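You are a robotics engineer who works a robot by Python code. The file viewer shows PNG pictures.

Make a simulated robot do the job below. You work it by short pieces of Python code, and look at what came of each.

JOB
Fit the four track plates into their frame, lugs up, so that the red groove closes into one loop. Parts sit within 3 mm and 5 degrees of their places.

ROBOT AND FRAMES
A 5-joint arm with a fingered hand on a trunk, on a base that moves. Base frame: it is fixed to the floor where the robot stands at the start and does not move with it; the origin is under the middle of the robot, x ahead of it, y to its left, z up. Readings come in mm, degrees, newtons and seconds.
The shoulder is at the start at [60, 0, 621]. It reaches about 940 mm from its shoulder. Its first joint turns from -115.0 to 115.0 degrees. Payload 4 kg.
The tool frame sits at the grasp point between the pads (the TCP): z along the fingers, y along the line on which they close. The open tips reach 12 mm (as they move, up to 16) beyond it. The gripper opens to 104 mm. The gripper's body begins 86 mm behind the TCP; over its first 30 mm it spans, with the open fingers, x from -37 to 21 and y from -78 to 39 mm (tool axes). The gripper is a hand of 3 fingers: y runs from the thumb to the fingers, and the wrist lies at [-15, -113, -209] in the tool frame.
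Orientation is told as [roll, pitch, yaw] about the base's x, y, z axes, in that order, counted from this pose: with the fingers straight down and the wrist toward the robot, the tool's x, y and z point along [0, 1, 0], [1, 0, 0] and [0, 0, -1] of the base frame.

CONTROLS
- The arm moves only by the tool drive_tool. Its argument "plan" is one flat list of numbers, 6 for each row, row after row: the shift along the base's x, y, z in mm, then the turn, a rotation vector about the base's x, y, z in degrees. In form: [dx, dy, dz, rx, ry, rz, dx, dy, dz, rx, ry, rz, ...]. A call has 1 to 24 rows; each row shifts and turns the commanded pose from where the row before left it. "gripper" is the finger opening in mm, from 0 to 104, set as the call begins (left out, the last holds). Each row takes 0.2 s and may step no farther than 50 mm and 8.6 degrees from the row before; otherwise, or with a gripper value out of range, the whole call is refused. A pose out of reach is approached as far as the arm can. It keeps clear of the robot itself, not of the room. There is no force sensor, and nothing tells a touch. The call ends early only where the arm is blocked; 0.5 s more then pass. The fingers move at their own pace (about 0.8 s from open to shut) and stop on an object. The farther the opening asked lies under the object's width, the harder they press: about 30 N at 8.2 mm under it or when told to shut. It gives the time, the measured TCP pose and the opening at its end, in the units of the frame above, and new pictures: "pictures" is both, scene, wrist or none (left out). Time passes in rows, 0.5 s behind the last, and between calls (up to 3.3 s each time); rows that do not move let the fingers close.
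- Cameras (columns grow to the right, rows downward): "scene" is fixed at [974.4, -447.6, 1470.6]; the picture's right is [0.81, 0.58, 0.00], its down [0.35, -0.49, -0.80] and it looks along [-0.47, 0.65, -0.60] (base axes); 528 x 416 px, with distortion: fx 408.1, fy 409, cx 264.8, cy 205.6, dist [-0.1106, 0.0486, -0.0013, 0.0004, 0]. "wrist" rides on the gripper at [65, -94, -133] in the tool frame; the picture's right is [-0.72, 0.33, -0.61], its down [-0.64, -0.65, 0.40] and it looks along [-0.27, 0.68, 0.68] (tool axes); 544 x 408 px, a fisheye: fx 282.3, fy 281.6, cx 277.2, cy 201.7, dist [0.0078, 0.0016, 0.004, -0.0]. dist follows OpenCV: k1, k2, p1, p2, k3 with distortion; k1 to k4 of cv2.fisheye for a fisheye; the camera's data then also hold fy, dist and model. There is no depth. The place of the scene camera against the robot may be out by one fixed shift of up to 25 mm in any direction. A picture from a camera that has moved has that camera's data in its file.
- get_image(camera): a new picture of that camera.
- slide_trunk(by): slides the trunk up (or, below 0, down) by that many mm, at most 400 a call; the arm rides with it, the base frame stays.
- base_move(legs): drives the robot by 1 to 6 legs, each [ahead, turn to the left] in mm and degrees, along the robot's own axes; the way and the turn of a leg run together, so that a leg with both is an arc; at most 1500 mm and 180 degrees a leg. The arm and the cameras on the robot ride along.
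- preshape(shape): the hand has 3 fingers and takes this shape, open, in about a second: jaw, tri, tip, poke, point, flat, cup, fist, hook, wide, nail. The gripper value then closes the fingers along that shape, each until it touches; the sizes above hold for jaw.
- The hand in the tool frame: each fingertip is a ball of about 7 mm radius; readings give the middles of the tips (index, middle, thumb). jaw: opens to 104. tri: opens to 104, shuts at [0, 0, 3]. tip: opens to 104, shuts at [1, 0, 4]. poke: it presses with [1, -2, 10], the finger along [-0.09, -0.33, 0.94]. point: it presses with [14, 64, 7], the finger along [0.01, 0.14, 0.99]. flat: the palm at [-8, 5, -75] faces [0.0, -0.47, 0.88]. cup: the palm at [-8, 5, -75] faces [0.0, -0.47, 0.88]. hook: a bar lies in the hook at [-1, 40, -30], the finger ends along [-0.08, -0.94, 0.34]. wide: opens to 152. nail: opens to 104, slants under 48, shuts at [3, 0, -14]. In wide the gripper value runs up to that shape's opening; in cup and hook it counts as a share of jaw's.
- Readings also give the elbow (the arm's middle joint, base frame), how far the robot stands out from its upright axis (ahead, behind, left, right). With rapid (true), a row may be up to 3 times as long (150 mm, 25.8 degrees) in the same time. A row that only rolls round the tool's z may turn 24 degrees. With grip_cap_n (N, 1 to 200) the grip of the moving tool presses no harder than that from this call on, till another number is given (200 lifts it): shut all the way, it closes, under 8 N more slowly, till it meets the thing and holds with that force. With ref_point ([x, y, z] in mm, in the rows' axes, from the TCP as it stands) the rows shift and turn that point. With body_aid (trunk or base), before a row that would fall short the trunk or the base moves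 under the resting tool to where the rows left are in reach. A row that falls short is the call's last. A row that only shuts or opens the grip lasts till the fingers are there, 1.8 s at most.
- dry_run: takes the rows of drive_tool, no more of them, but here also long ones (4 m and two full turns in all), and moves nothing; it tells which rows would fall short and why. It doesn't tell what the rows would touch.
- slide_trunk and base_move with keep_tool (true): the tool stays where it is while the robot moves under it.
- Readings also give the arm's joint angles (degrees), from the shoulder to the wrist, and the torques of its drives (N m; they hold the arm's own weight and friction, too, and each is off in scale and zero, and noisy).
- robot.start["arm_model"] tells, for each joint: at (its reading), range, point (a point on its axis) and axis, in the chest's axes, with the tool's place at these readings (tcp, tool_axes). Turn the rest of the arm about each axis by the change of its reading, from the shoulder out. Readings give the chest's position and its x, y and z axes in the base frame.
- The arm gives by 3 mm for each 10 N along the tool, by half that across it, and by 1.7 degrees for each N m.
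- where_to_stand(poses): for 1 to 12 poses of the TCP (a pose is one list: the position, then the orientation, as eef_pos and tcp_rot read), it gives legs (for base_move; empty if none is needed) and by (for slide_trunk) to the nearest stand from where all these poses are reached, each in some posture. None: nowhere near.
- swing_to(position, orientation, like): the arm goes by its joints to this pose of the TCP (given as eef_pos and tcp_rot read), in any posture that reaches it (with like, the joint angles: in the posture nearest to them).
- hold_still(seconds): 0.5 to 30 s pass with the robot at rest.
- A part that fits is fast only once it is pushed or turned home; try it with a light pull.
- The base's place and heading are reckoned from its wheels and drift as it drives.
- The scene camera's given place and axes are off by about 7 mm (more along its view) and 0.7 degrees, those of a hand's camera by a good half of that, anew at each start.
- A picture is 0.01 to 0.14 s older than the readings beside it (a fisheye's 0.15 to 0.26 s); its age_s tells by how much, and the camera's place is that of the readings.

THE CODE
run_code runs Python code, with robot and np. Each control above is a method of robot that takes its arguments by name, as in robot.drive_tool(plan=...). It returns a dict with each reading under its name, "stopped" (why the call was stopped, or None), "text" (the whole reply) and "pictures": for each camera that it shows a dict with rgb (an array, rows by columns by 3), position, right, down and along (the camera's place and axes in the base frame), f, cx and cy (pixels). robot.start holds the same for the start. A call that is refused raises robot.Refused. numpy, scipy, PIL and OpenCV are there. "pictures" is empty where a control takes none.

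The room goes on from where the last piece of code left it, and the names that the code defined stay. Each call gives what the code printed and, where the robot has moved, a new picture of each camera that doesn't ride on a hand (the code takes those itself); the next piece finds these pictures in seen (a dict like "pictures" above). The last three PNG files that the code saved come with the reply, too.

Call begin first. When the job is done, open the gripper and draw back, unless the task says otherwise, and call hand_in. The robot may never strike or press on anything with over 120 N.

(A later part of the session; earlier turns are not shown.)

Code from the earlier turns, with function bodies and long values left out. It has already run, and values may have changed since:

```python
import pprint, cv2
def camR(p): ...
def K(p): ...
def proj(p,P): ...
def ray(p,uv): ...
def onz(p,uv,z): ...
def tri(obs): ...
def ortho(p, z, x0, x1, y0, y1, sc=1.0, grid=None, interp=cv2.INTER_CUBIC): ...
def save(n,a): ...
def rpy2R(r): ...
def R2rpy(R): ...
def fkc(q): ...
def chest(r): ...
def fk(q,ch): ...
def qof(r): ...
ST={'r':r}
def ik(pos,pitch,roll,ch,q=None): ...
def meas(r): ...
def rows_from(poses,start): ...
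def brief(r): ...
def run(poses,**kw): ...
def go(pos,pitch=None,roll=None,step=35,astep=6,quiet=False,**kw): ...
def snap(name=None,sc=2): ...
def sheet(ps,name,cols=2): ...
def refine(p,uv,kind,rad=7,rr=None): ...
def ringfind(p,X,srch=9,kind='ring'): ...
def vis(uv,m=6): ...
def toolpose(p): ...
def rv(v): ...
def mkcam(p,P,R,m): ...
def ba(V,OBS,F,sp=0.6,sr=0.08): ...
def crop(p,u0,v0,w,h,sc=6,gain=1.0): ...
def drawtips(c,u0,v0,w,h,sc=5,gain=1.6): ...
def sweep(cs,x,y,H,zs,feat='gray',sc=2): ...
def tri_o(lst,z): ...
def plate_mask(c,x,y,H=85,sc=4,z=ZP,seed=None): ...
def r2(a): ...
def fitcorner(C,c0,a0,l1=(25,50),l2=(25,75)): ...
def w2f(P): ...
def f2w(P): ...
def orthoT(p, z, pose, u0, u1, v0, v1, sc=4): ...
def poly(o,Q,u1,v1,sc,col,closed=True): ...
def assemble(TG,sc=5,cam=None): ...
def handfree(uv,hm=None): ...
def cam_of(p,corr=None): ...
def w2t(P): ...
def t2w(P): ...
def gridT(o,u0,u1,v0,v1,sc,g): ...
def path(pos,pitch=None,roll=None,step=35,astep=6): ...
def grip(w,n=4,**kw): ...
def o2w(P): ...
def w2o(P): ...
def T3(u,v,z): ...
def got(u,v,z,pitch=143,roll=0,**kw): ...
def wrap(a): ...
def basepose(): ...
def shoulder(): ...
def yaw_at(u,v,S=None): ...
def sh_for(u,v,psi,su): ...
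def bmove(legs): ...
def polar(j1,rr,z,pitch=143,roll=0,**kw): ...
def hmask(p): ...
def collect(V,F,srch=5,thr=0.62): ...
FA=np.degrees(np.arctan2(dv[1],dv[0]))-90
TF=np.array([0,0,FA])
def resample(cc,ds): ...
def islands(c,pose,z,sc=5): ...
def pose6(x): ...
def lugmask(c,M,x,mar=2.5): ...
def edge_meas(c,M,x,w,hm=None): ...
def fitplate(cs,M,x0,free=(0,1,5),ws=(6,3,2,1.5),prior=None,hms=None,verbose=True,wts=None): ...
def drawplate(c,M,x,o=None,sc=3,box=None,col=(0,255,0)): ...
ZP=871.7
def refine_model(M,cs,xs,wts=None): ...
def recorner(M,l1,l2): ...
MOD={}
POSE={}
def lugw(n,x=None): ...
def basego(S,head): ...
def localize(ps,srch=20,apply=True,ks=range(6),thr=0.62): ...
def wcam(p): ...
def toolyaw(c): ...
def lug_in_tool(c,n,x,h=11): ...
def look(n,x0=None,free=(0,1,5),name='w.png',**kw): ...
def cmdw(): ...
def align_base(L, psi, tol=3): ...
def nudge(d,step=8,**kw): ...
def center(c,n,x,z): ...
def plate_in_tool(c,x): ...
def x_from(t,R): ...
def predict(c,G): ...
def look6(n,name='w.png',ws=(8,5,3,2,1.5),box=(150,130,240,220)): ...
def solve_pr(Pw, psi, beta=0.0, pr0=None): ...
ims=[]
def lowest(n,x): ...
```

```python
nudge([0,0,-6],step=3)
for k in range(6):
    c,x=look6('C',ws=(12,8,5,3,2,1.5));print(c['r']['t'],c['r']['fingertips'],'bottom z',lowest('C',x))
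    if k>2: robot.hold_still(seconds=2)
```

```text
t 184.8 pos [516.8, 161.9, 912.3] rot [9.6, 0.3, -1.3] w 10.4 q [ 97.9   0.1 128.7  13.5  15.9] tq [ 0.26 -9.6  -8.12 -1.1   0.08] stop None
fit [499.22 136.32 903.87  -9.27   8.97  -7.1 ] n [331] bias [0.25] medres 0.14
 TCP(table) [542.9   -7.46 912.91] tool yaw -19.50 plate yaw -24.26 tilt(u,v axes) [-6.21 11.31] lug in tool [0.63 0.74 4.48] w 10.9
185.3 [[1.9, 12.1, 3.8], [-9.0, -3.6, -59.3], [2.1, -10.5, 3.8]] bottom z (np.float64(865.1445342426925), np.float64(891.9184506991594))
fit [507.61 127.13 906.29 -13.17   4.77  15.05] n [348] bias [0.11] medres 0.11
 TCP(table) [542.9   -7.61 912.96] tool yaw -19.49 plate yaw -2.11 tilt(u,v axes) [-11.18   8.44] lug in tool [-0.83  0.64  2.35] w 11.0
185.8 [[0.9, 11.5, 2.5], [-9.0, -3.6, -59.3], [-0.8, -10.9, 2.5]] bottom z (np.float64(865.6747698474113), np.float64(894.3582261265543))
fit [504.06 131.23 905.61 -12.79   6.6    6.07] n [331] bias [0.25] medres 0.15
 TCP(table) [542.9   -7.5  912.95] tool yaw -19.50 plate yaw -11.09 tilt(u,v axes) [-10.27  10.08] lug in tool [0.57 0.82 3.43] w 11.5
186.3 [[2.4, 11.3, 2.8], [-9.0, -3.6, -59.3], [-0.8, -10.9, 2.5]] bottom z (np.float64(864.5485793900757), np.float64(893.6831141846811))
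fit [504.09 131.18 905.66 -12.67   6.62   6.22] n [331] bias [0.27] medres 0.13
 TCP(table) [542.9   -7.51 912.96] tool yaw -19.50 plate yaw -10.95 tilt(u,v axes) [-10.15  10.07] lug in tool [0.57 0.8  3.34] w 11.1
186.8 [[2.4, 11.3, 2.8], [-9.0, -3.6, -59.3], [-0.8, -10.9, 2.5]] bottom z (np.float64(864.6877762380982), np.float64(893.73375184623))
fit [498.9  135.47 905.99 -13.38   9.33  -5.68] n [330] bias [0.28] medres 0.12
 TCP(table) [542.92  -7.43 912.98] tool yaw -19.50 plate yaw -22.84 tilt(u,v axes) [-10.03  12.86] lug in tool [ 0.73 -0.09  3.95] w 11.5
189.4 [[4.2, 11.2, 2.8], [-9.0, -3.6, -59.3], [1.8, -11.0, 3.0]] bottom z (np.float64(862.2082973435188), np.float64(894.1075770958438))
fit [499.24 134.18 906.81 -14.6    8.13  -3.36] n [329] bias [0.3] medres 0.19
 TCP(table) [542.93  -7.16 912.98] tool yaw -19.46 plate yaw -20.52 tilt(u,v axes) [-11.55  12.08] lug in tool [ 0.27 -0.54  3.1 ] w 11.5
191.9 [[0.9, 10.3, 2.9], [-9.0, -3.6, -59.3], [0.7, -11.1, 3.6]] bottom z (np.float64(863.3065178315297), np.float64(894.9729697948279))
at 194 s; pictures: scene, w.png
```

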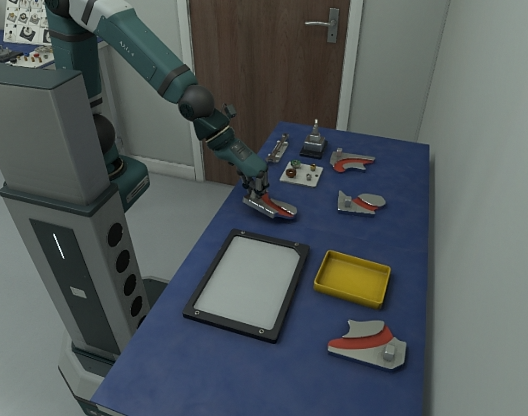

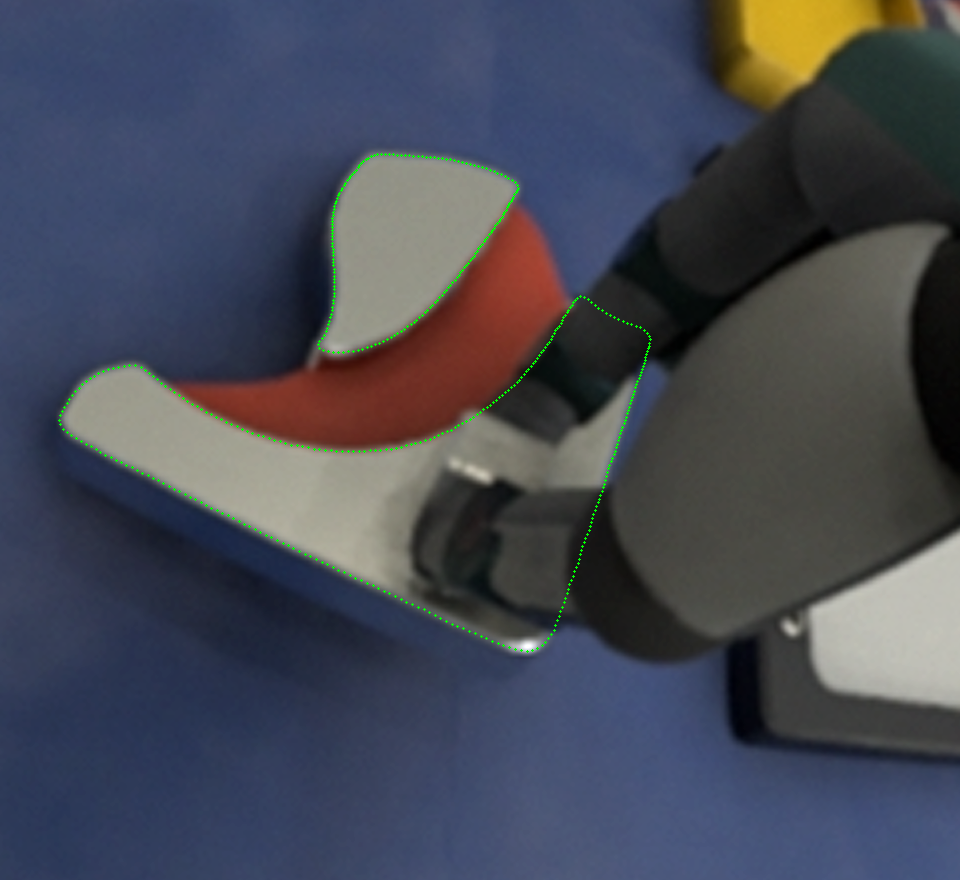

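```python
nudge([0,0,887-cmdw()[2]],step=4)
def watch(n,k=5,ws=(14,10,6,3,2,1.5),dt=0):
    out=[]
    for i in range(k):
        if dt: robot.hold_still(seconds=dt)
        p=snap();c=wcam(p);x=fitplate([c],MOD[n],predict(c,ST['G']),free=range(6),ws=ws,prior=[5,5,5,5,5,9],verbose=False)
        ST['G']=plate_in_tool(c,x);ft=np.array(p['r']['fingertips']);tl=x[3:5]@r2(toolyaw(c))
        print(' t',p['r']['t'],'yaw %.1f rel %.1f'%(x[5]-FA,(x[5]-toolyaw(c)+45)%90-45),'tilt(about y,x)',tl.round(1),'lug',lug_in_tool(c,n,x).round(1),'w',p['r']['grip_width'],'tips',ft[0],ft[1],ft[2],'low %.1f'%lowest(n,x)[0])
    save('w.png',drawplate(c,MOD[n],x,sc=4,box=(150,130,240,220)))
    return c,x
x[2]=ZP;x[3:5]=0
c=wcam(snap());xx=np.r_[c['P'][:2]-r2(x[5])@MOD['C']['lug'],ZP,0,0,x[5]];ST['G']=plate_in_tool(c,xx)
c,x=watch('C',1)
r=grip(20,4);c,x=watch('C',1)
print('cap 10');r=grip(0,5,grip_cap_n=10);c,x=watch('C',8)
```

```text
t 195.7 pos [517.4, 162.9, 887.5] rot [9.8, 0.1, -1.2] w 11.6 q [ 97.8   2.8 130.6   8.7  16.1] tq [-0.32 -9.31 -6.94 -0.83  0.07] stop None
 t 196.7 yaw -12.8 rel 6.7 tilt(about y,x) [-0.5 -0.1] lug [-0.5 -0.6  4.1] w 10.9 tips [ 1.  10.2  1.9] [ -9.   -3.6 -59.3] [  0.2 -12.    2.6] low 860.6
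 t 198.8 yaw -13.6 rel 5.9 tilt(about y,x) [ 0.2 -0.1] lug [ 0.1 -0.7  5.4] w 20.3 tips [ 0.8 17.2  4.5] [ -8.8  -4.5 -46.4] [  0.4 -17.4   3.4] low 860.0
cap 10
 t 201.4 yaw -13.7 rel 5.8 tilt(about y,x) [ 0.2 -0. ] lug [ 0.2 -0.8  5.2] w 7.2 tips [0.4 9.9 4. ] [ -8.4  -2.3 -58.3] [ -0.3 -13.4   2.5] low 860.2
 t 201.9 yaw -13.6 rel 5.8 tilt(about y,x) [ 0.3 -0. ] lug [ 0.2 -0.8  5.2] w 7.2 tips [0.4 9.9 4. ] [ -8.4  -2.3 -58.3] [ -0.3 -13.4   2.5] low 860.2
 t 202.4 yaw -13.6 rel 5.8 tilt(about y,x) [0.2 0. ] lug [ 0.2 -0.9  5.2] w 7.2 tips [0.4 9.9 4. ] [ -8.4  -2.3 -58.3] [ -0.3 -13.4   2.5] low 860.3
 t 202.9 yaw -13.7 rel 5.8 tilt(about y,x) [ 0.2 -0.1] lug [ 0.2 -0.8  5.3] w 7.2 tips [0.4 9.9 4. ] [ -8.4  -2.3 -58.3] [ -0.3 -13.4   2.5] low 860.1
 t 203.4 yaw -13.7 rel 5.8 tilt(about y,x) [ 0.2 -0.1] lug [ 0.2 -0.8  5.3] w 7.2 tips [0.4 9.9 4. ] [ -8.4  -2.3 -58.3] [ -0.3 -13.4   2.5] low 860.1
 t 203.9 yaw -13.6 rel 5.8 tilt(about y,x) [0.2 0. ] lug [ 0.2 -0.9  5.1] w 7.2 tips [0.4 9.9 4. ] [ -8.4  -2.3 -58.3] [ -0.3 -13.4   2.5] low 860.3
 t 204.4 yaw -13.7 rel 5.8 tilt(about y,x) [ 0.2 -0. ] lug [ 0.2 -0.9  5.2] w 7.2 tips [0.4 9.9 4. ] [ -8.4  -2.3 -58.3] [ -0.3 -13.4   2.5] low 860.2
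 t 204.9 yaw -13.6 rel 5.8 tilt(about y,x) [0.2 0. ] lug [ 0.2 -0.9  5.1] w 7.4 tips [0.4 9.9 4. ] [ -8.4  -2.3 -58.3] [ -0.3 -13.4   2.5] low 860.3
at 205 s; pictures: scene, w.png
```

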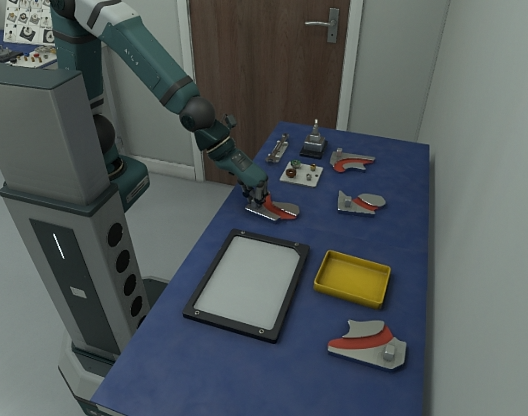

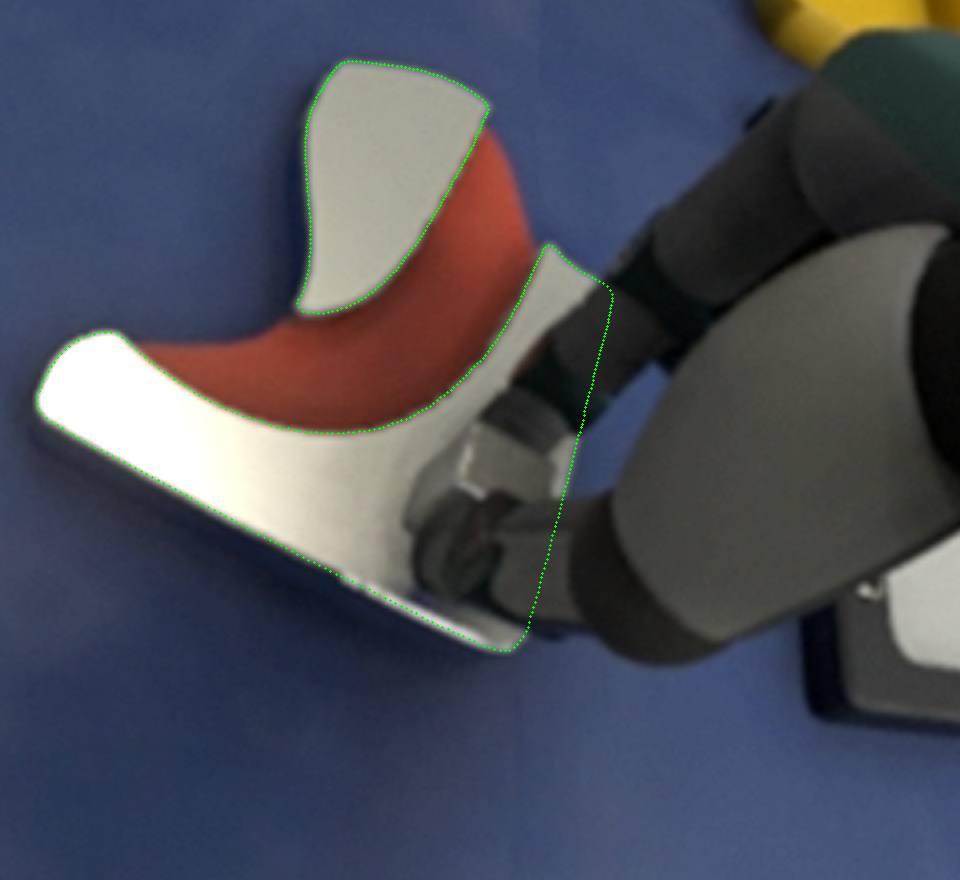

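```python
for dz in (8,8,8,6):
    nudge([0,0,dz],step=4,quiet=True);c,x=watch('C',1)
c,x=watch('C',4)
```

```text
t 206.4 yaw -13.4 rel 6.0 tilt(about y,x) [-2.8  2.4] lug [ 0.1 -0.4  5.7] w 7.0 tips [0.4 9.9 4. ] [ -8.4  -2.3 -58.3] [ -0.3 -13.4   2.5] low 860.7
 t 207.7 yaw -13.9 rel 5.5 tilt(about y,x) [-7.9  5.6] lug [ 0.2 -0.4  5.1] w 6.9 tips [ 0.9 11.3  4.5] [ -8.4  -2.3 -58.3] [  0.6 -11.9   2.9] low 859.4
 t 209.1 yaw -15.4 rel 4.0 tilt(about y,x) [-12.    8.8] lug [ 0.3 -0.5  4.7] w 8.6 tips [ 1.2 10.8  3.3] [ -8.4  -2.3 -58.3] [  1.  -12.    2.7] low 860.6
 t 210.5 yaw -18.2 rel 1.3 tilt(about y,x) [-17.3  10.1] lug [ 0.4 -0.6  5.4] w 8.5 tips [ 1.2 10.8  3.3] [ -8.4  -2.3 -58.3] [  1.  -12.    2.7] low 859.9
 t 211.0 yaw -18.3 rel 1.3 tilt(about y,x) [-17.4  10. ] lug [ 0.5 -0.7  5.2] w 8.5 tips [ 1.2 10.8  3.3] [ -8.4  -2.3 -58.3] [  1.  -12.    2.7] low 860.2
 t 211.5 yaw -18.3 rel 1.3 tilt(about y,x) [-17.4  10. ] lug [ 0.5 -0.7  5.3] w 8.5 tips [ 1.2 10.8  3.3] [ -8.4  -2.3 -58.3] [  1.  -12.    2.7] low 860.1
 t 212.1 yaw -18.2 rel 1.4 tilt(about y,x) [-17.4   9.9] lug [ 0.3 -0.4  5.7] w 8.6 tips [ 1.2 10.8  3.3] [ -8.4  -2.3 -58.3] [  0.2 -12.1   2.7] low 859.8
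 t 212.6 yaw -15.4 rel 4.1 tilt(about y,x) [-18.5   9.2] lug [-0.1 -0.6  4.5] w 8.6 tips [ 1.2 10.8  3.3] [ -8.4  -2.3 -58.3] [  0.2 -12.1   2.7] low 860.2
at 213 s; pictures: scene, w.png
```

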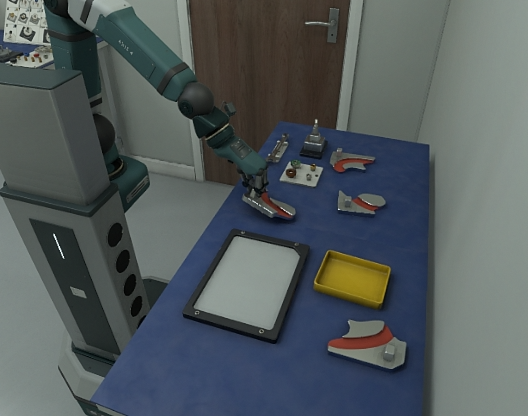

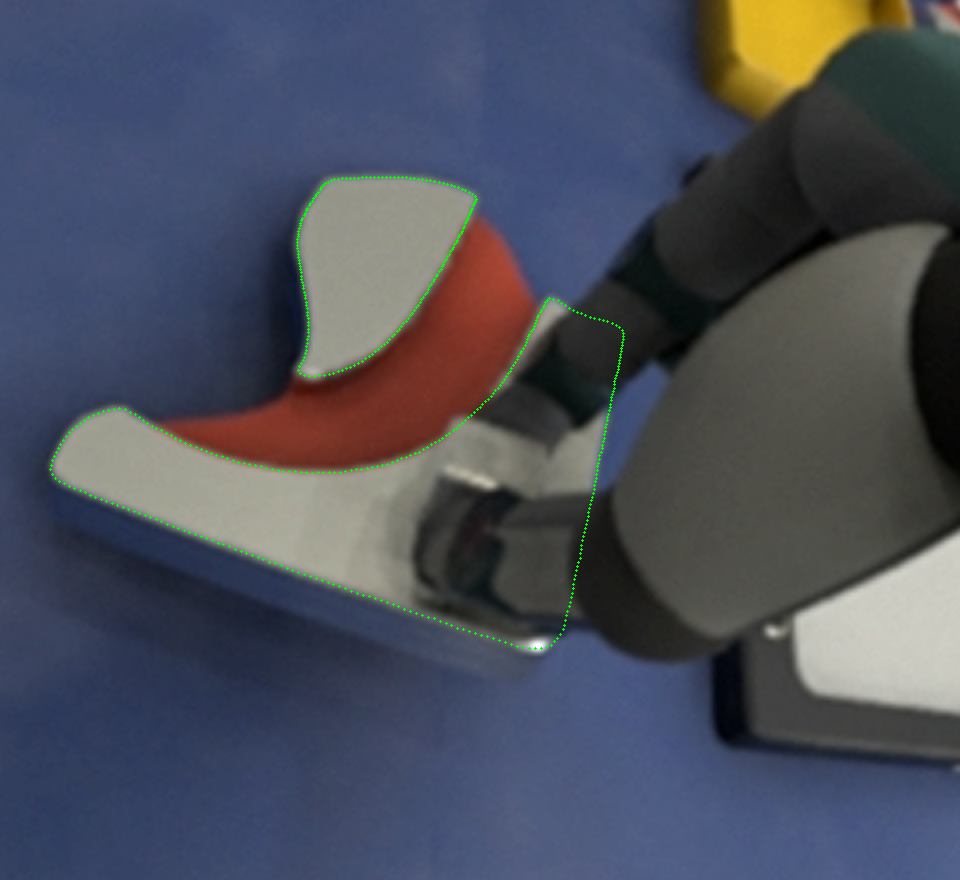

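```python
def setdown(n,z=887):
    nudge([0,0,z-cmdw()[2]],step=4,quiet=True)
    c=wcam(snap());x=predict(c,ST['G']);l=lugw(n,x)
    xx=np.r_[c['P'][:2]-r2(x[5])@MOD[n]['lug'],ZP,0,0,x[5]];ST['G']=plate_in_tool(c,xx)
    return watch(n,1)
c,x=setdown('C')
r=grip(20,4);c,x=watch('C',1)
print('cap 20');r=grip(0,5,grip_cap_n=20);c,x=watch('C',5)
for dz in (8,8,8,4):
    nudge([0,0,dz],step=4,quiet=True);c,x=watch('C',1)
c,x=watch('C',5)
```

```text
t 215.6 yaw -15.7 rel 3.8 tilt(about y,x) [0. 0.] lug [ 0.3 -1.   5.6] w 6.8 tips [ 1.  10.5  3.5] [ -8.4  -2.3 -58.3] [  0.4 -13.3   2.9] low 861.0
 t 217.9 yaw -15.8 rel 3.6 tilt(about y,x) [ 0.2 -0. ] lug [ 0.7 -1.1  5. ] w 17.5 tips [-0.6 17.   4.1] [ -8.9  -4.5 -47. ] [  0.2 -17.7   3.1] low 860.2
cap 20
 t 220.3 yaw -15.5 rel 4.0 tilt(about y,x) [0.3 0.2] lug [ 0.6 -0.8  4.3] w 5.5 tips [ 0.7 10.   3.3] [ -8.7  -1.5 -58.1] [  0.5 -12.1   3.5] low 860.3
 t 220.9 yaw -15.5 rel 4.0 tilt(about y,x) [0.3 0.1] lug [ 0.5 -0.7  4.6] w 5.5 tips [ 0.7 10.   3.3] [ -8.7  -1.5 -58.1] [  0.5 -12.1   3.5] low 860.1
 t 221.4 yaw -15.5 rel 4.0 tilt(about y,x) [0.2 0.2] lug [ 0.6 -0.7  4.4] w 5.5 tips [ 0.7 10.   3.3] [ -8.7  -1.5 -58.1] [  0.5 -12.1   3.5] low 860.2
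 t 221.9 yaw -15.5 rel 4.0 tilt(about y,x) [0.4 0.1] lug [ 0.5 -0.7  4.5] w 5.5 tips [ 0.7 10.   3.3] [ -8.7  -1.5 -58.1] [  0.5 -12.1   3.5] low 860.1
 t 222.4 yaw -15.5 rel 4.0 tilt(about y,x) [0.3 0.2] lug [ 0.6 -0.7  4.4] w 5.5 tips [ 0.7 10.   3.3] [ -8.7  -1.5 -58.1] [  0.5 -12.1   3.5] low 860.2
 t 223.7 yaw -14.7 rel 4.8 tilt(about y,x) [-5.4  2.4] lug [ 0.4 -0.6  4.2] w 5.4 tips [ 0.7 10.   3.3] [ -8.7  -1.5 -58.1] [  0.5 -12.1   3.5] low 860.2
 t 224.8 yaw -14.5 rel 5.0 tilt(about y,x) [-7.   3.3] lug [ 0.4 -0.6  4.2] w 5.4 tips [ 0.7 10.   3.3] [ -8.7  -1.5 -58.1] [  0.5 -12.1   3.5] low 865.7
 t 226.0 yaw -14.4 rel 5.1 tilt(about y,x) [-7.4  3.6] lug [ 0.5 -0.8  3.7] w 5.4 tips [ 0.7 10.   3.3] [ -8.7  -1.5 -58.1] [  0.5 -12.1   3.5] low 872.4
 t 227.2 yaw -14.5 rel 5.1 tilt(about y,x) [-7.5  3.4] lug [ 0.5 -0.7  3.9] w 5.4 tips [ 0.7 10.   3.3] [ -8.7  -1.5 -58.1] [  0.5 -12.1   3.5] low 876.8
 t 227.7 yaw -14.4 rel 5.1 tilt(about y,x) [-7.5  3.4] lug [ 0.5 -0.7  3.7] w 5.4 tips [ 0.7 10.   3.3] [ -8.7  -1.5 -58.1] [  0.5 -12.1   3.5] low 876.8
 t 228.2 yaw -14.4 rel 5.1 tilt(about y,x) [-7.5  3.4] lug [ 0.5 -0.7  3.9] w 5.4 tips [ 0.7 10.   3.3] [ -8.7  -1.5 -58.1] [  0.5 -12.1   3.5] low 876.8
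 t 228.7 yaw -14.4 rel 5.1 tilt(about y,x) [-7.5  3.4] lug [ 0.5 -0.7  3.7] w 5.4 tips [ 0.7 10.   3.3] [ -8.7  -1.5 -58.1] [  0.5 -12.1   3.5] low 876.8
 t 229.2 yaw -14.5 rel 5.1 tilt(about y,x) [-7.5  3.4] lug [ 0.5 -0.7  3.9] w 5.4 tips [ 0.7 10.   3.3] [ -8.7  -1.5 -58.1] [  0.5 -12.1   3.5] low 876.7
 t 229.7 yaw -15.4 rel 4.1 tilt(about y,x) [-7.3  3.9] lug [ 0.8 -0.8  3.5] w 5.8 tips [ 0.7 10.   3.3] [ -8.7  -1.5 -58.1] [  0.9 -11.3   4. ] low 876.8
at 230 s; pictures: scene, w.png
```

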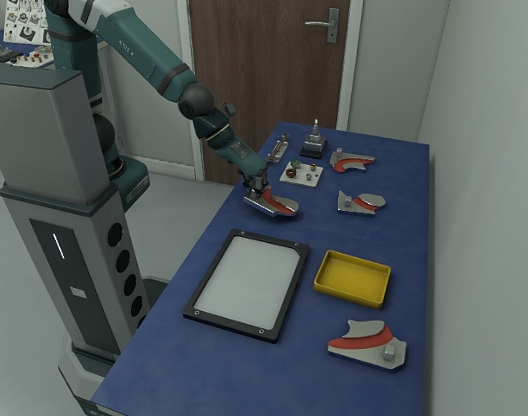

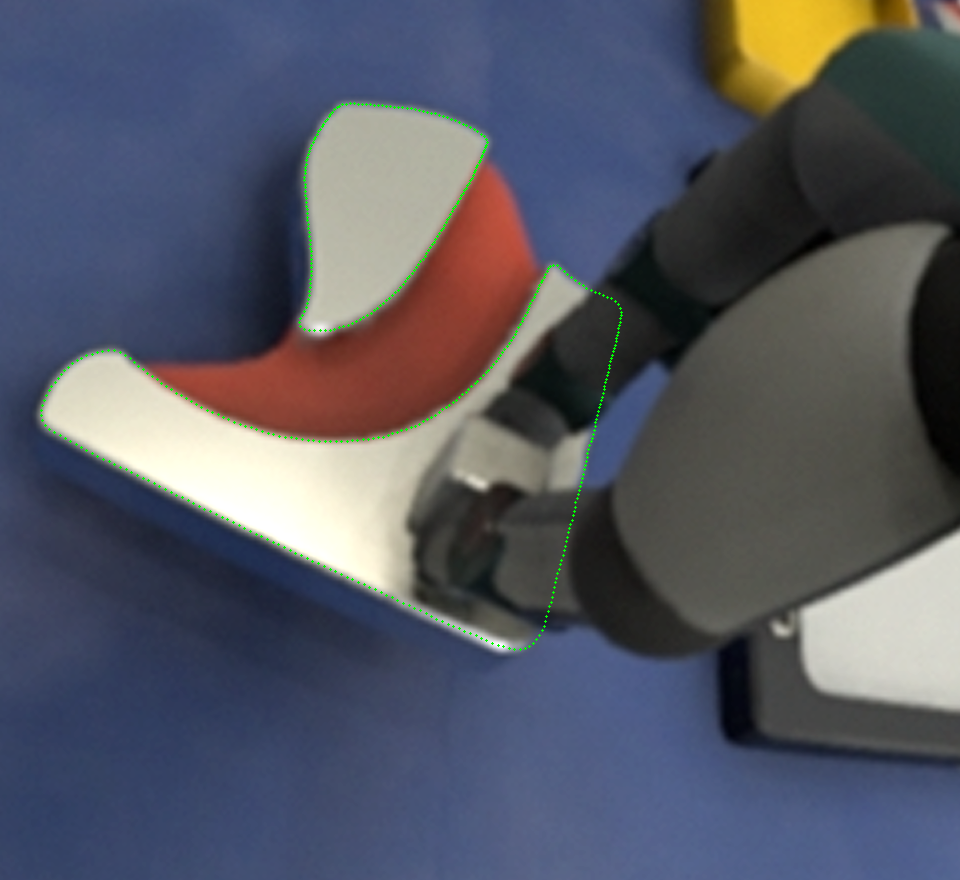

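```python
c,x=watch('C',6,dt=2)
c,x=setdown('C')
r=grip(22,4);c,x=watch('C',1)
print('cap 30');r=grip(0,5,grip_cap_n=30);c,x=watch('C',3)
for dz in (10,12):
    nudge([0,0,dz],step=4,quiet=True);c,x=watch('C',1)
c,x=watch('C',6,dt=2)
```

```text
t 232.2 yaw -17.3 rel 2.3 tilt(about y,x) [-7.5  6.3] lug [ 1.1 -0.2  3.2] w 6.3 tips [ 0.7 10.   3.3] [ -8.7  -1.5 -58.1] [  1.1 -11.1   2.7] low 873.7
 t 234.7 yaw -4.2 rel 15.3 tilt(about y,x) [-9.1  4. ] lug [-0.2 -0.3  3.6] w 6.1 tips [2.1 9.6 3.8] [ -8.7  -1.5 -58.1] [ -1.4 -10.9   3.3] low 873.1
 t 237.2 yaw -15.3 rel 4.2 tilt(about y,x) [-7.8  6.7] lug [ 1.6 -0.2  4.1] w 6.1 tips [2.1 9.6 3.8] [ -8.7  -1.5 -58.1] [  0.7 -11.2   2.7] low 871.9
 t 239.8 yaw -14.8 rel 4.7 tilt(about y,x) [-8.1  6.6] lug [ 1.4 -0.2  4. ] w 6.1 tips [2.1 9.6 3.8] [ -8.7  -1.5 -58.1] [  0.7 -11.2   2.7] low 871.9
 t 242.3 yaw -14.8 rel 4.7 tilt(about y,x) [-8.   6.5] lug [ 1.4 -0.2  4.3] w 6.1 tips [2.1 9.6 3.8] [ -8.7  -1.5 -58.1] [  0.7 -11.2   2.7] low 871.7
 t 244.8 yaw -13.8 rel 5.7 tilt(about y,x) [-8.2  5.8] lug [ 1.7 -0.6  3.8] w 5.2 tips [2.1 9.6 3.8] [ -8.7  -1.5 -58.1] [  1.1 -11.5   3. ] low 872.8
 t 247.6 yaw -15.1 rel 4.4 tilt(about y,x) [-1.   0.1] lug [ 1.1 -1.1  4.8] w 5.3 tips [1.3 8.9 3.5] [ -8.7  -1.5 -58.1] [  0.6 -11.7   2.6] low 860.3
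 t 250.1 yaw -15.8 rel 3.7 tilt(about y,x) [0.1 0.2] lug [ 0.9 -1.4  5.7] w 22.0 tips [ 0.7 17.6  4.1] [ -8.5  -4.1 -46.1] [  0.5 -18.7   2.9] low 860.4
cap 30
 t 253.2 yaw -11.3 rel 8.2 tilt(about y,x) [ 0.8 -0.2] lug [ 0.  -1.7  6.6] w 5.5 tips [0.5 8.1 4. ] [ -8.9  -2.2 -59. ] [ -0.8 -13.7   1.7] low 859.3
 t 253.7 yaw -11.5 rel 8.0 tilt(about y,x) [ 0.6 -0.2] lug [ 0.5 -1.6  6.5] w 5.5 tips [0.5 8.1 4. ] [ -8.9  -2.2 -59. ] [ -0.8 -13.7   1.7] low 859.6
 t 254.2 yaw -11.5 rel 8.0 tilt(about y,x) [ 1. -0.] lug [ 0.3 -1.5  7.2] w 5.5 tips [0.5 8.1 4. ] [ -8.9  -2.2 -59. ] [ -0.8 -13.7   1.7] low 859.3
 t 255.6 yaw -29.8 rel -10.4 tilt(about y,x) [-1.8  5.3] lug [ 3.2 -0.4  7.3] w 5.1 tips [1.3 9.7 4. ] [ -8.9  -2.2 -59. ] [  3.9 -12.2   3.2] low 859.8
 t 257.1 yaw -26.8 rel -7.3 tilt(about y,x) [-4.1  7.2] lug [ 2.1 -0.7  6.1] w 5.1 tips [1.3 9.7 4. ] [ -8.7  -2.5 -59.2] [  2.8 -12.2   1.5] low 867.8
 t 259.6 yaw -26.7 rel -7.3 tilt(about y,x) [-4.2  7.2] lug [ 2.1 -0.7  6.1] w 3.8 tips [2.2 8.  3.4] [ -8.7  -2.5 -59.2] [ -5.3 -10.8   2.1] low 867.7
 t 262.1 yaw -21.8 rel -2.3 tilt(about y,x) [-35.2  -4.8] lug [ 18.1 -21.6 -57.8] w 5.7 tips [  7.5 -23.2 -15.5] [ -9.3  -0.6 -58.5] [-7.3 10.  -8.1] low 911.2
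 t 265.2 yaw -20.2 rel -0.8 tilt(about y,x) [-40.8  68.1] lug [  7.   -5.2 -36. ] w 0.0 tips [ 3.4 -5.   1.3] [ -9.2  -3.8 -48.3] [-7.7  1.2  0.9] low 842.1
 t 269.0 yaw -16.9 rel 2.6 tilt(about y,x) [-40.3  71.1] lug [  4.   -5.7 -37.4] w 0.0 tips [ 3.4 -5.   1.3] [ -9.2  -3.8 -48.3] [-7.7  1.2  0.9] low 842.3
 t 272.7 yaw 19.2 rel 38.6 tilt(about y,x) [-33.6  71.5] lug [   9.4  -48.7 -102.4] w 0.0 tips [ 3.4 -5.   1.3] [ -9.2  -3.8 -48.3] [-7.7  1.2  0.9] low 919.9
 t 276.3 yaw 20.4 rel 39.8 tilt(about y,x) [-26.4  68.9] lug [  11.6  -61.9 -121.2] w 0.0 tips [ 3.4 -5.   1.3] [ -9.2  -3.8 -48.3] [-7.7  1.2  0.9] low 943.4
at 276 s; pictures: scene, w.png
```

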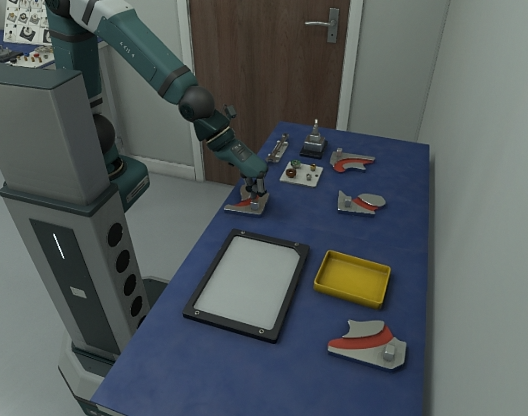

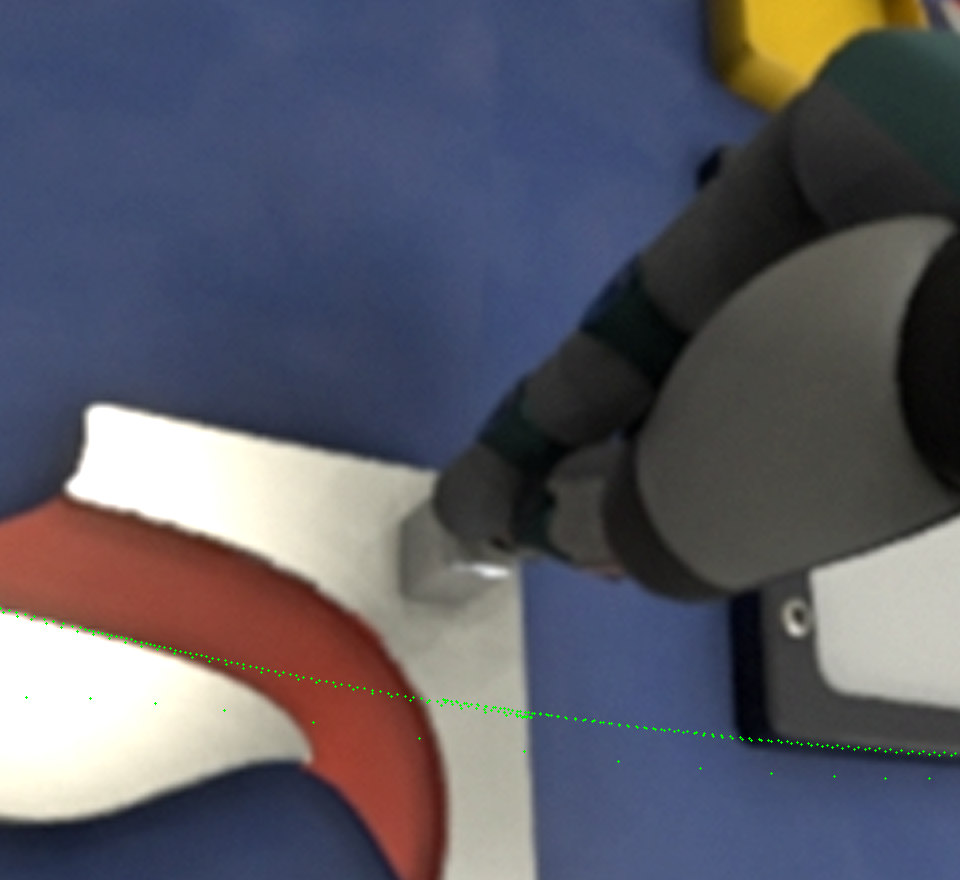

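```python
nudge([0,0,40],step=10)
r=grip(40,5,grip_cap_n=15)
ST['pr']=(143,0)
got(545,-10,965)
p=snap();c=wcam(p);localize([p]);c=wcam(p)
b=(420,660,-100,160)
save('o.png',gridT(orthoT(c,ZP,TF,*b,3),*b,3,20))
```

```text
t 279.6 pos [517.5, 160.2, 950.4] rot [9.8, 0.2, -1.3] w 0.0 q [ 97.9  -3.4 125.4  20.1  15.9] tq [ 0.07 -7.76 -7.71 -0.65  0.02] stop None
t 282.7 pos [518.9, 157.7, 967.6] rot [-0.2, 0.0, 12.2] w 38.1 q [ 97.3  -3.4 121.9  24.4  -0.3] tq [ 0.17 -7.69 -7.84 -0.62  0.1 ] stop None
loc [ 1.62  0.8  -0.96] shift at marks [-0.33  0.69] marks [4, 5] res [[-0.0, -0.0], [0.0, 0.0]]
at 283 s; pictures: scene, o.png
```

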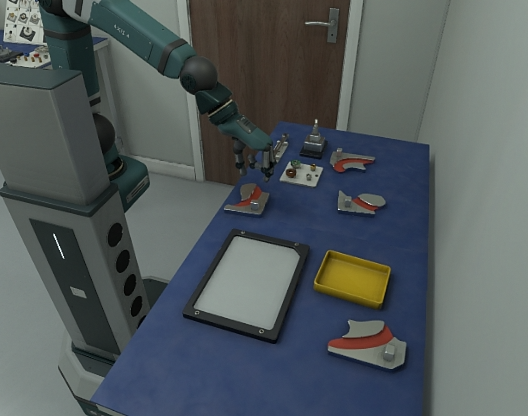

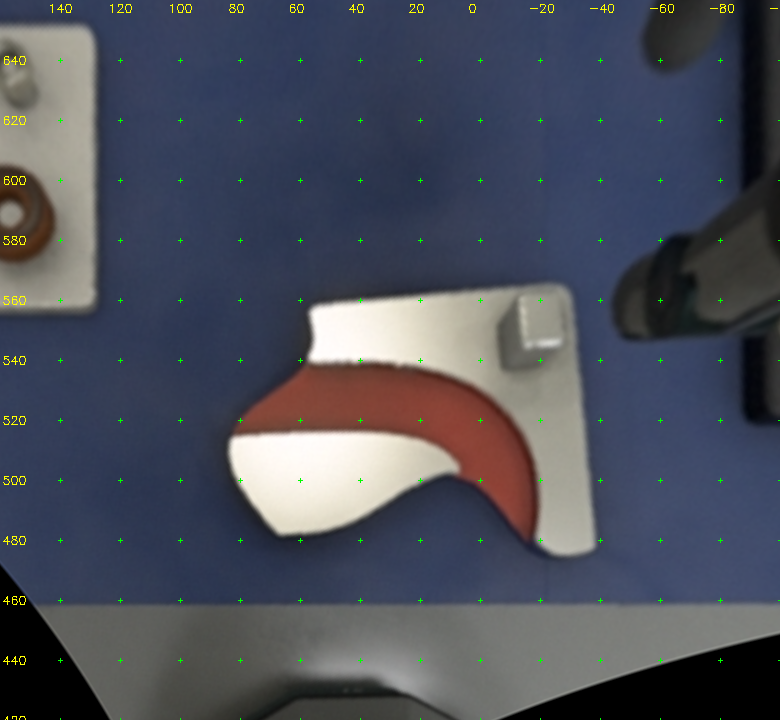

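```python
POSE['C']=fitplate([c],MOD['C'],np.r_[t2w([566,-30]),ZP,0,0,FA+95],ws=(8,6,3,2,1.5))
L=w2t(lugw('C'));psi=POSE['C'][5]-FA-90;print(L,psi)
align_base(L,psi)
r=robot.preshape(shape='tri');ST['r']=r;r=grip(36,4)
got(L[0],L[1],950);p=snap();localize([p])
c,x=look('C',name=None);POSE['C']=x
d=center(c,'C',x,908);nudge(d,step=12)
c,x=look('C',x,name=None)
d=center(c,'C',x,884.5);print(d);nudge(d)
c,x=look('C',x);ST['G']=plate_in_tool(c,x)
```

```text
fit [549.78 138.01 871.7    0.     0.   112.44] n [468] bias [0.05] medres 0.15
[545.05 -13.2 ] 5.282373471351903
drive -92.59658682395322 r 461.5750462925124
base [[-92.6, 0.0]] -> [  87.77 -128.23   91.22] stop None
yaw now 4.983978355557469 want 5.282373471351903
t 289.2 pos [519.6, 158.3, 949.0] rot [0.2, 0.0, 23.3] w 34.6 q [ 86.   -2.1 123.4  21.7   0.1] tq [-0.08 -8.1  -7.66 -0.64  0.06] stop None
loc [ 2.09 -0.33 -1.01] shift at marks [ 0.67 -1.54] marks [3, 4, 5] res [[0.0, 0.1], [-0.1, -0.2], [0.1, 0.0]]
fit [549.6  138.28 871.7    0.     0.   112.35] n [469] bias [0.07] medres 0.17
 TCP(table) [544.15 -13.03 949.34] tool yaw 5.06 plate yaw 95.19 lug in tool [ 0.06  0.85 66.64]
t 291.4 pos [519.7, 157.8, 907.9] rot [0.0, 0.0, 23.2] w 34.6 q [ 86.    1.5 126.9  14.6   0.1] tq [ 0.05 -8.91 -6.82 -0.74  0.04] stop None
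fit [549.86 138.42 871.7    0.     0.   112.27] n [446] bias [0.09] medres 0.21
 TCP(table) [544.83 -12.87 908.45] tool yaw 5.04 plate yaw 95.11 lug in tool [ 0.05  0.48 25.75]
[  0.43   0.23 -23.5 ]
t 292.9 pos [518.5, 158.6, 884.8] rot [0.1, 0.0, 23.3] w 34.6 q [ 85.9   4.  128.5  10.5   0.2] tq [ 0.16 -7.98 -6.13 -0.55  0.04] stop None
fit [548.62 138.18 871.7    0.     0.   112.16] n [415] bias [0.03] medres 0.23
 TCP(table) [544.26 -11.94 884.32] tool yaw 5.12 plate yaw 95.00 lug in tool [-0.65 -0.23  1.62]
at 293 s; pictures: scene, w.png
```

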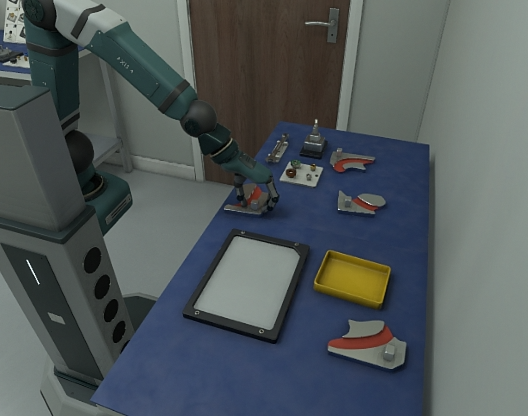

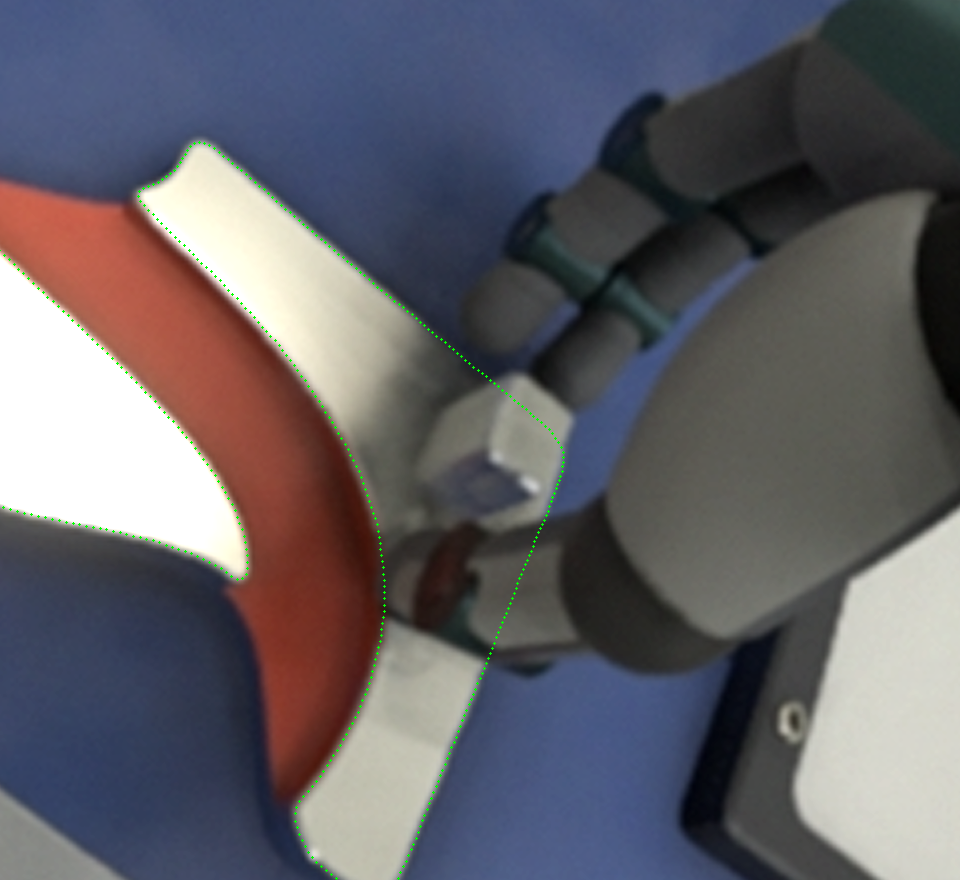

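```python
def watch(n,k=5,ws=(14,10,6,3,2,1.5),dt=0,abort=20,box=(130,130,240,240)):
    y0=None
    for i in range(k):
        if dt: robot.hold_still(seconds=dt)
        p=snap();c=wcam(p);x=fitplate([c],MOD[n],predict(c,ST['G']),free=range(6),ws=ws,prior=[5,5,5,5,5,9],verbose=False)
        ST['G']=plate_in_tool(c,x);ft=np.array(p['r']['fingertips']);tl=x[3:5]@r2(toolyaw(c));rel=(x[5]-toolyaw(c)+45)%90-45
        print(' t',p['r']['t'],'yaw %.1f rel %.1f'%(x[5]-FA,rel),'tilt(about y,x)',tl.round(1),'lug',lug_in_tool(c,n,x).round(1),'w',p['r']['grip_width'],'tips',ft[0],ft[1],ft[2],'low %.1f'%lowest(n,x)[0])
        if abs(rel)>abort: print('large twist');break
    save('w.png',drawplate(c,MOD[n],x,sc=4,box=box))
    return c,x
nudge([0,0,1],quiet=True)
r=grip(22,3);r=grip(0,5,grip_cap_n=12);c,x=watch('C',5)
for dz in (6,6):
    nudge([0,0,dz],step=3,quiet=True);c,x=watch('C',1)
```

```text
t 297.0 yaw 96.3 rel 1.2 tilt(about y,x) [-1.2 -0.5] lug [-0.4  2.1  2.7] w 10.6 tips [ 9.3 12.   4.3] [-8.4 12.8  4. ] [  1.  -11.5   3.3] low 857.1
 t 297.5 yaw 96.6 rel 1.5 tilt(about y,x) [-0.7 -0.5] lug [-0.4  2.   2.4] w 10.6 tips [ 9.3 12.   4.3] [-8.4 12.8  4. ] [  1.  -11.5   3.3] low 858.2
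 t 298.0 yaw 96.6 rel 1.5 tilt(about y,x) [-0.7 -0.5] lug [-0.4  2.   2.4] w 10.6 tips [ 9.3 12.   4.3] [-8.4 12.8  4. ] [  1.  -11.5   3.3] low 858.2
 t 298.6 yaw 97.5 rel 2.4 tilt(about y,x) [-0.3 -0.5] lug [-0.4  3.9  2.2] w 10.8 tips [ 9.2 11.   3.5] [-9.8 13.2  3.8] [  0.4 -10.9   3.3] low 858.8
 t 299.1 yaw 98.0 rel 2.9 tilt(about y,x) [-0.5 -0.4] lug [0.1 4.8 2.6] w 9.6 tips [ 8.8 10.6  3.5] [-9.4 13.1  4.4] [ -0.5 -10.4   3.2] low 858.2
 t 300.4 yaw 97.9 rel 2.8 tilt(about y,x) [-3.3 -0.5] lug [-0.1  6.   2.3] w 6.7 tips [ 9.2 11.9  4.2] [-9.9 10.7  2.8] [-0.1 -8.7  2.1] low 860.0
 t 301.6 yaw 96.4 rel 1.2 tilt(about y,x) [-5.6 -0.9] lug [0.9 5.9 2.5] w 5.9 tips [ 9.2 11.9  4.2] [-9.3  9.8  2.7] [ 1.4 -7.7  2.9] low 863.0
at 302 s; pictures: scene, w.png
```

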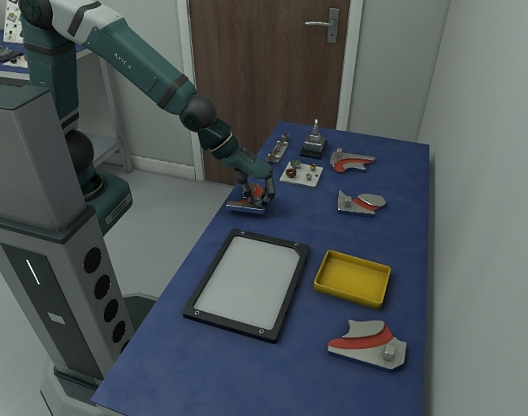

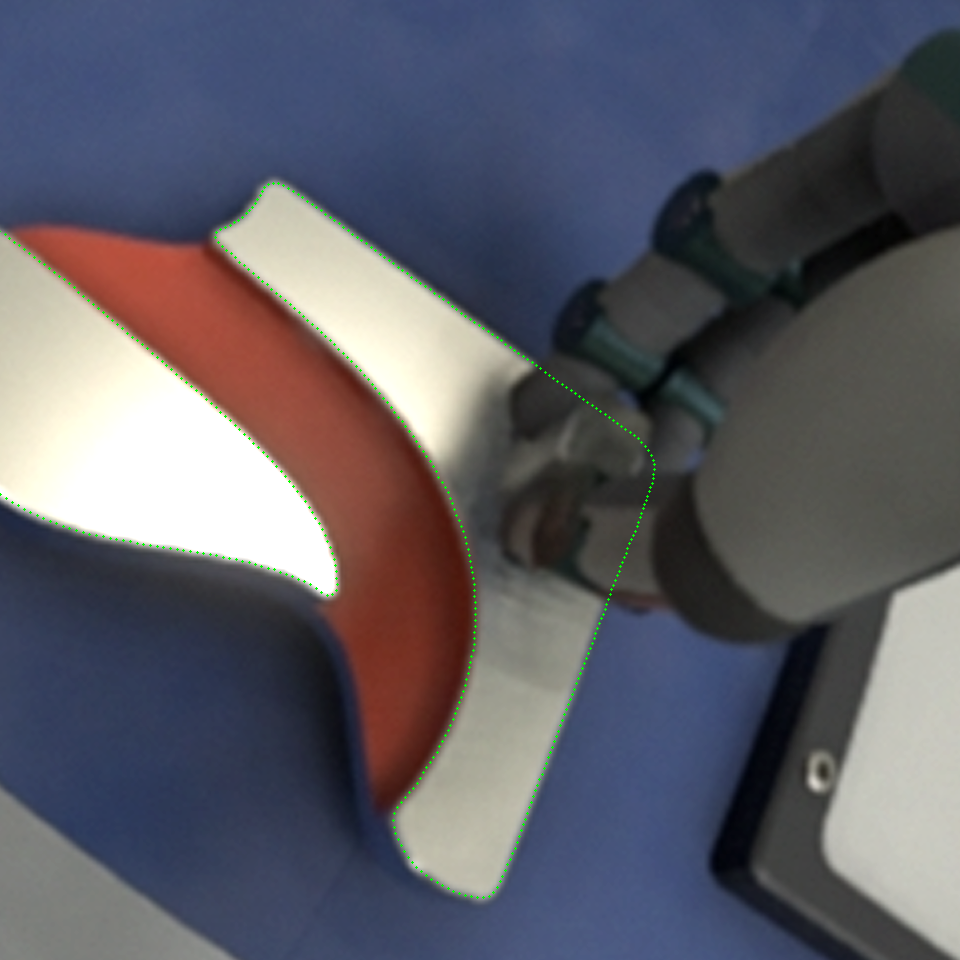

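```python
nudge([0,0,4],step=3,quiet=True)
c,x=watch('C',4);c,x=watch('C',4,dt=1.5)
```

```text
t 302.8 yaw 96.2 rel 1.1 tilt(about y,x) [-5.8 -0.9] lug [1.  5.9 2.4] w 6.0 tips [ 9.2 11.9  4.2] [-9.3  9.8  2.7] [ 1.4 -7.7  2.9] low 866.3
 t 303.3 yaw 96.5 rel 1.5 tilt(about y,x) [-5.6 -1. ] lug [1.  6.  2.5] w 5.9 tips [ 9.2 11.9  4.2] [-9.3  9.8  2.7] [ 1.4 -7.7  2.9] low 866.5
 t 303.8 yaw 96.5 rel 1.5 tilt(about y,x) [-5.6 -1. ] lug [0.9 6.  2.5] w 5.9 tips [ 9.2 11.9  4.2] [-9.3  9.8  2.7] [ 1.4 -7.7  2.9] low 866.5
 t 304.4 yaw 96.6 rel 1.5 tilt(about y,x) [-5.6 -1. ] lug [1.  6.  2.5] w 5.9 tips [ 9.2 11.9  4.2] [-9.3  9.8  2.7] [ 1.4 -7.7  2.9] low 866.5
 t 306.4 yaw 99.7 rel 4.7 tilt(about y,x) [-5.8 -0.6] lug [0.7 6.1 2.3] w 5.7 tips [10.1 11.   4. ] [-9.3  9.7  3.2] [-0.2 -7.   1.6] low 866.5
 t 308.4 yaw 100.0 rel 4.9 tilt(about y,x) [-5.7 -0.5] lug [0.6 6.3 2.6] w 5.7 tips [10.1 11.   4. ] [-9.3  9.7  3.2] [-0.2 -7.   1.6] low 866.5
 t 310.4 yaw 99.6 rel 4.5 tilt(about y,x) [-5.7 -0.5] lug [0.6 6.3 2.6] w 5.7 tips [10.1 11.   4. ] [-9.3  9.7  3.2] [ 0.3 -7.5  3. ] low 866.4
 t 312.4 yaw 98.0 rel 2.8 tilt(about y,x) [-6.5 -0.6] lug [0.9 6.2 2.7] w 5.6 tips [10.1 11.   4. ] [-9.3  9.7  3.2] [ 1.  -7.8  2.8] low 864.9
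at 312 s; pictures: scene, w.png
```

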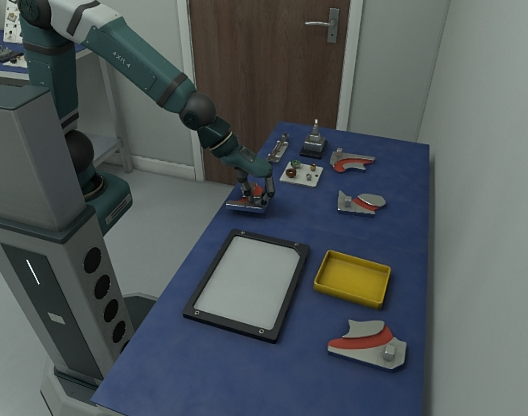

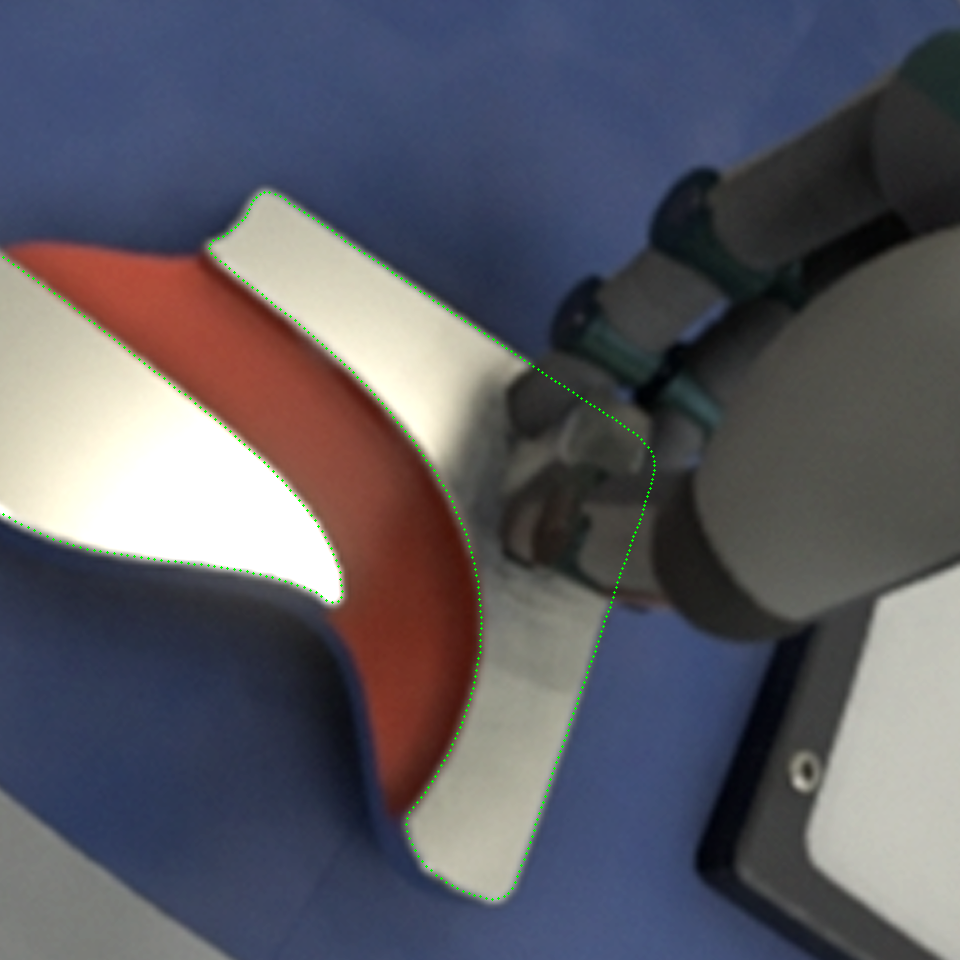

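```python
nudge(np.r_[t2w([68,0]),0],step=10)
nudge([0,0,886-cmdw()[2]],step=3)
c,x=watch('C',1)
r=grip(16,3);r=grip(36,3)
nudge([0,0,45],step=10)
x[2]=ZP;x[3:5]=0
c,x=look('C',x,ws=(12,8,5,3,2,1.5));POSE['C']=x
for n in 'ABCD':
    M=MOD[n];(cx,cy),rad=cv2.minEnclosingCircle(M['P'].astype(np.float32));M['cen']=np.array([cx,cy]);print(n,M['cen'],rad)
```

```text
t 314.3 pos [584.4, 178.5, 901.0] rot [0.2, -0.3, 22.6] w 5.7 q [ 86.7  12.3 114.7  15.7   0.1] tq [ -0.33 -13.49  -8.19  -0.95   0.15] stop None
t 315.7 pos [584.8, 179.6, 886.6] rot [0.2, -0.3, 22.5] w 6.1 q [ 86.7  13.8 115.6  13.3   0.3] tq [ -0.5  -12.87  -6.62  -0.69   0.07] stop None
 t 316.2 yaw 96.0 rel 1.7 tilt(about y,x) [-0.8  0.1] lug [0.3 6.6 2.8] w 6.1 tips [ 8.8 11.2  3.6] [-9.3 10.   3.7] [-0.3 -8.5  2.3] low 859.6
t 321.5 pos [583.8, 177.5, 929.7] rot [0.0, -0.2, 22.5] w 38.1 q [ 86.8   9.8 112.9  20.2   0. ] tq [  0.01 -12.39  -8.59  -1.01   0.12] stop None
fit [605.02 149.57 871.7    0.     0.   101.22] n [16] bias [0.02] medres 0.14
 TCP(table) [612.03 -14.02 929.49] tool yaw 4.34 plate yaw 84.06 lug in tool [-0.16 -7.25 46.76]
A [30.85 62.2 ] 66.81072998046875
B [52.29 40.79] 63.50299072265625
C [52.09 45.65] 66.84835052490234
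D [32.87 60.8 ] 67.92776489257812
at 322 s; pictures: scene, w.png
```

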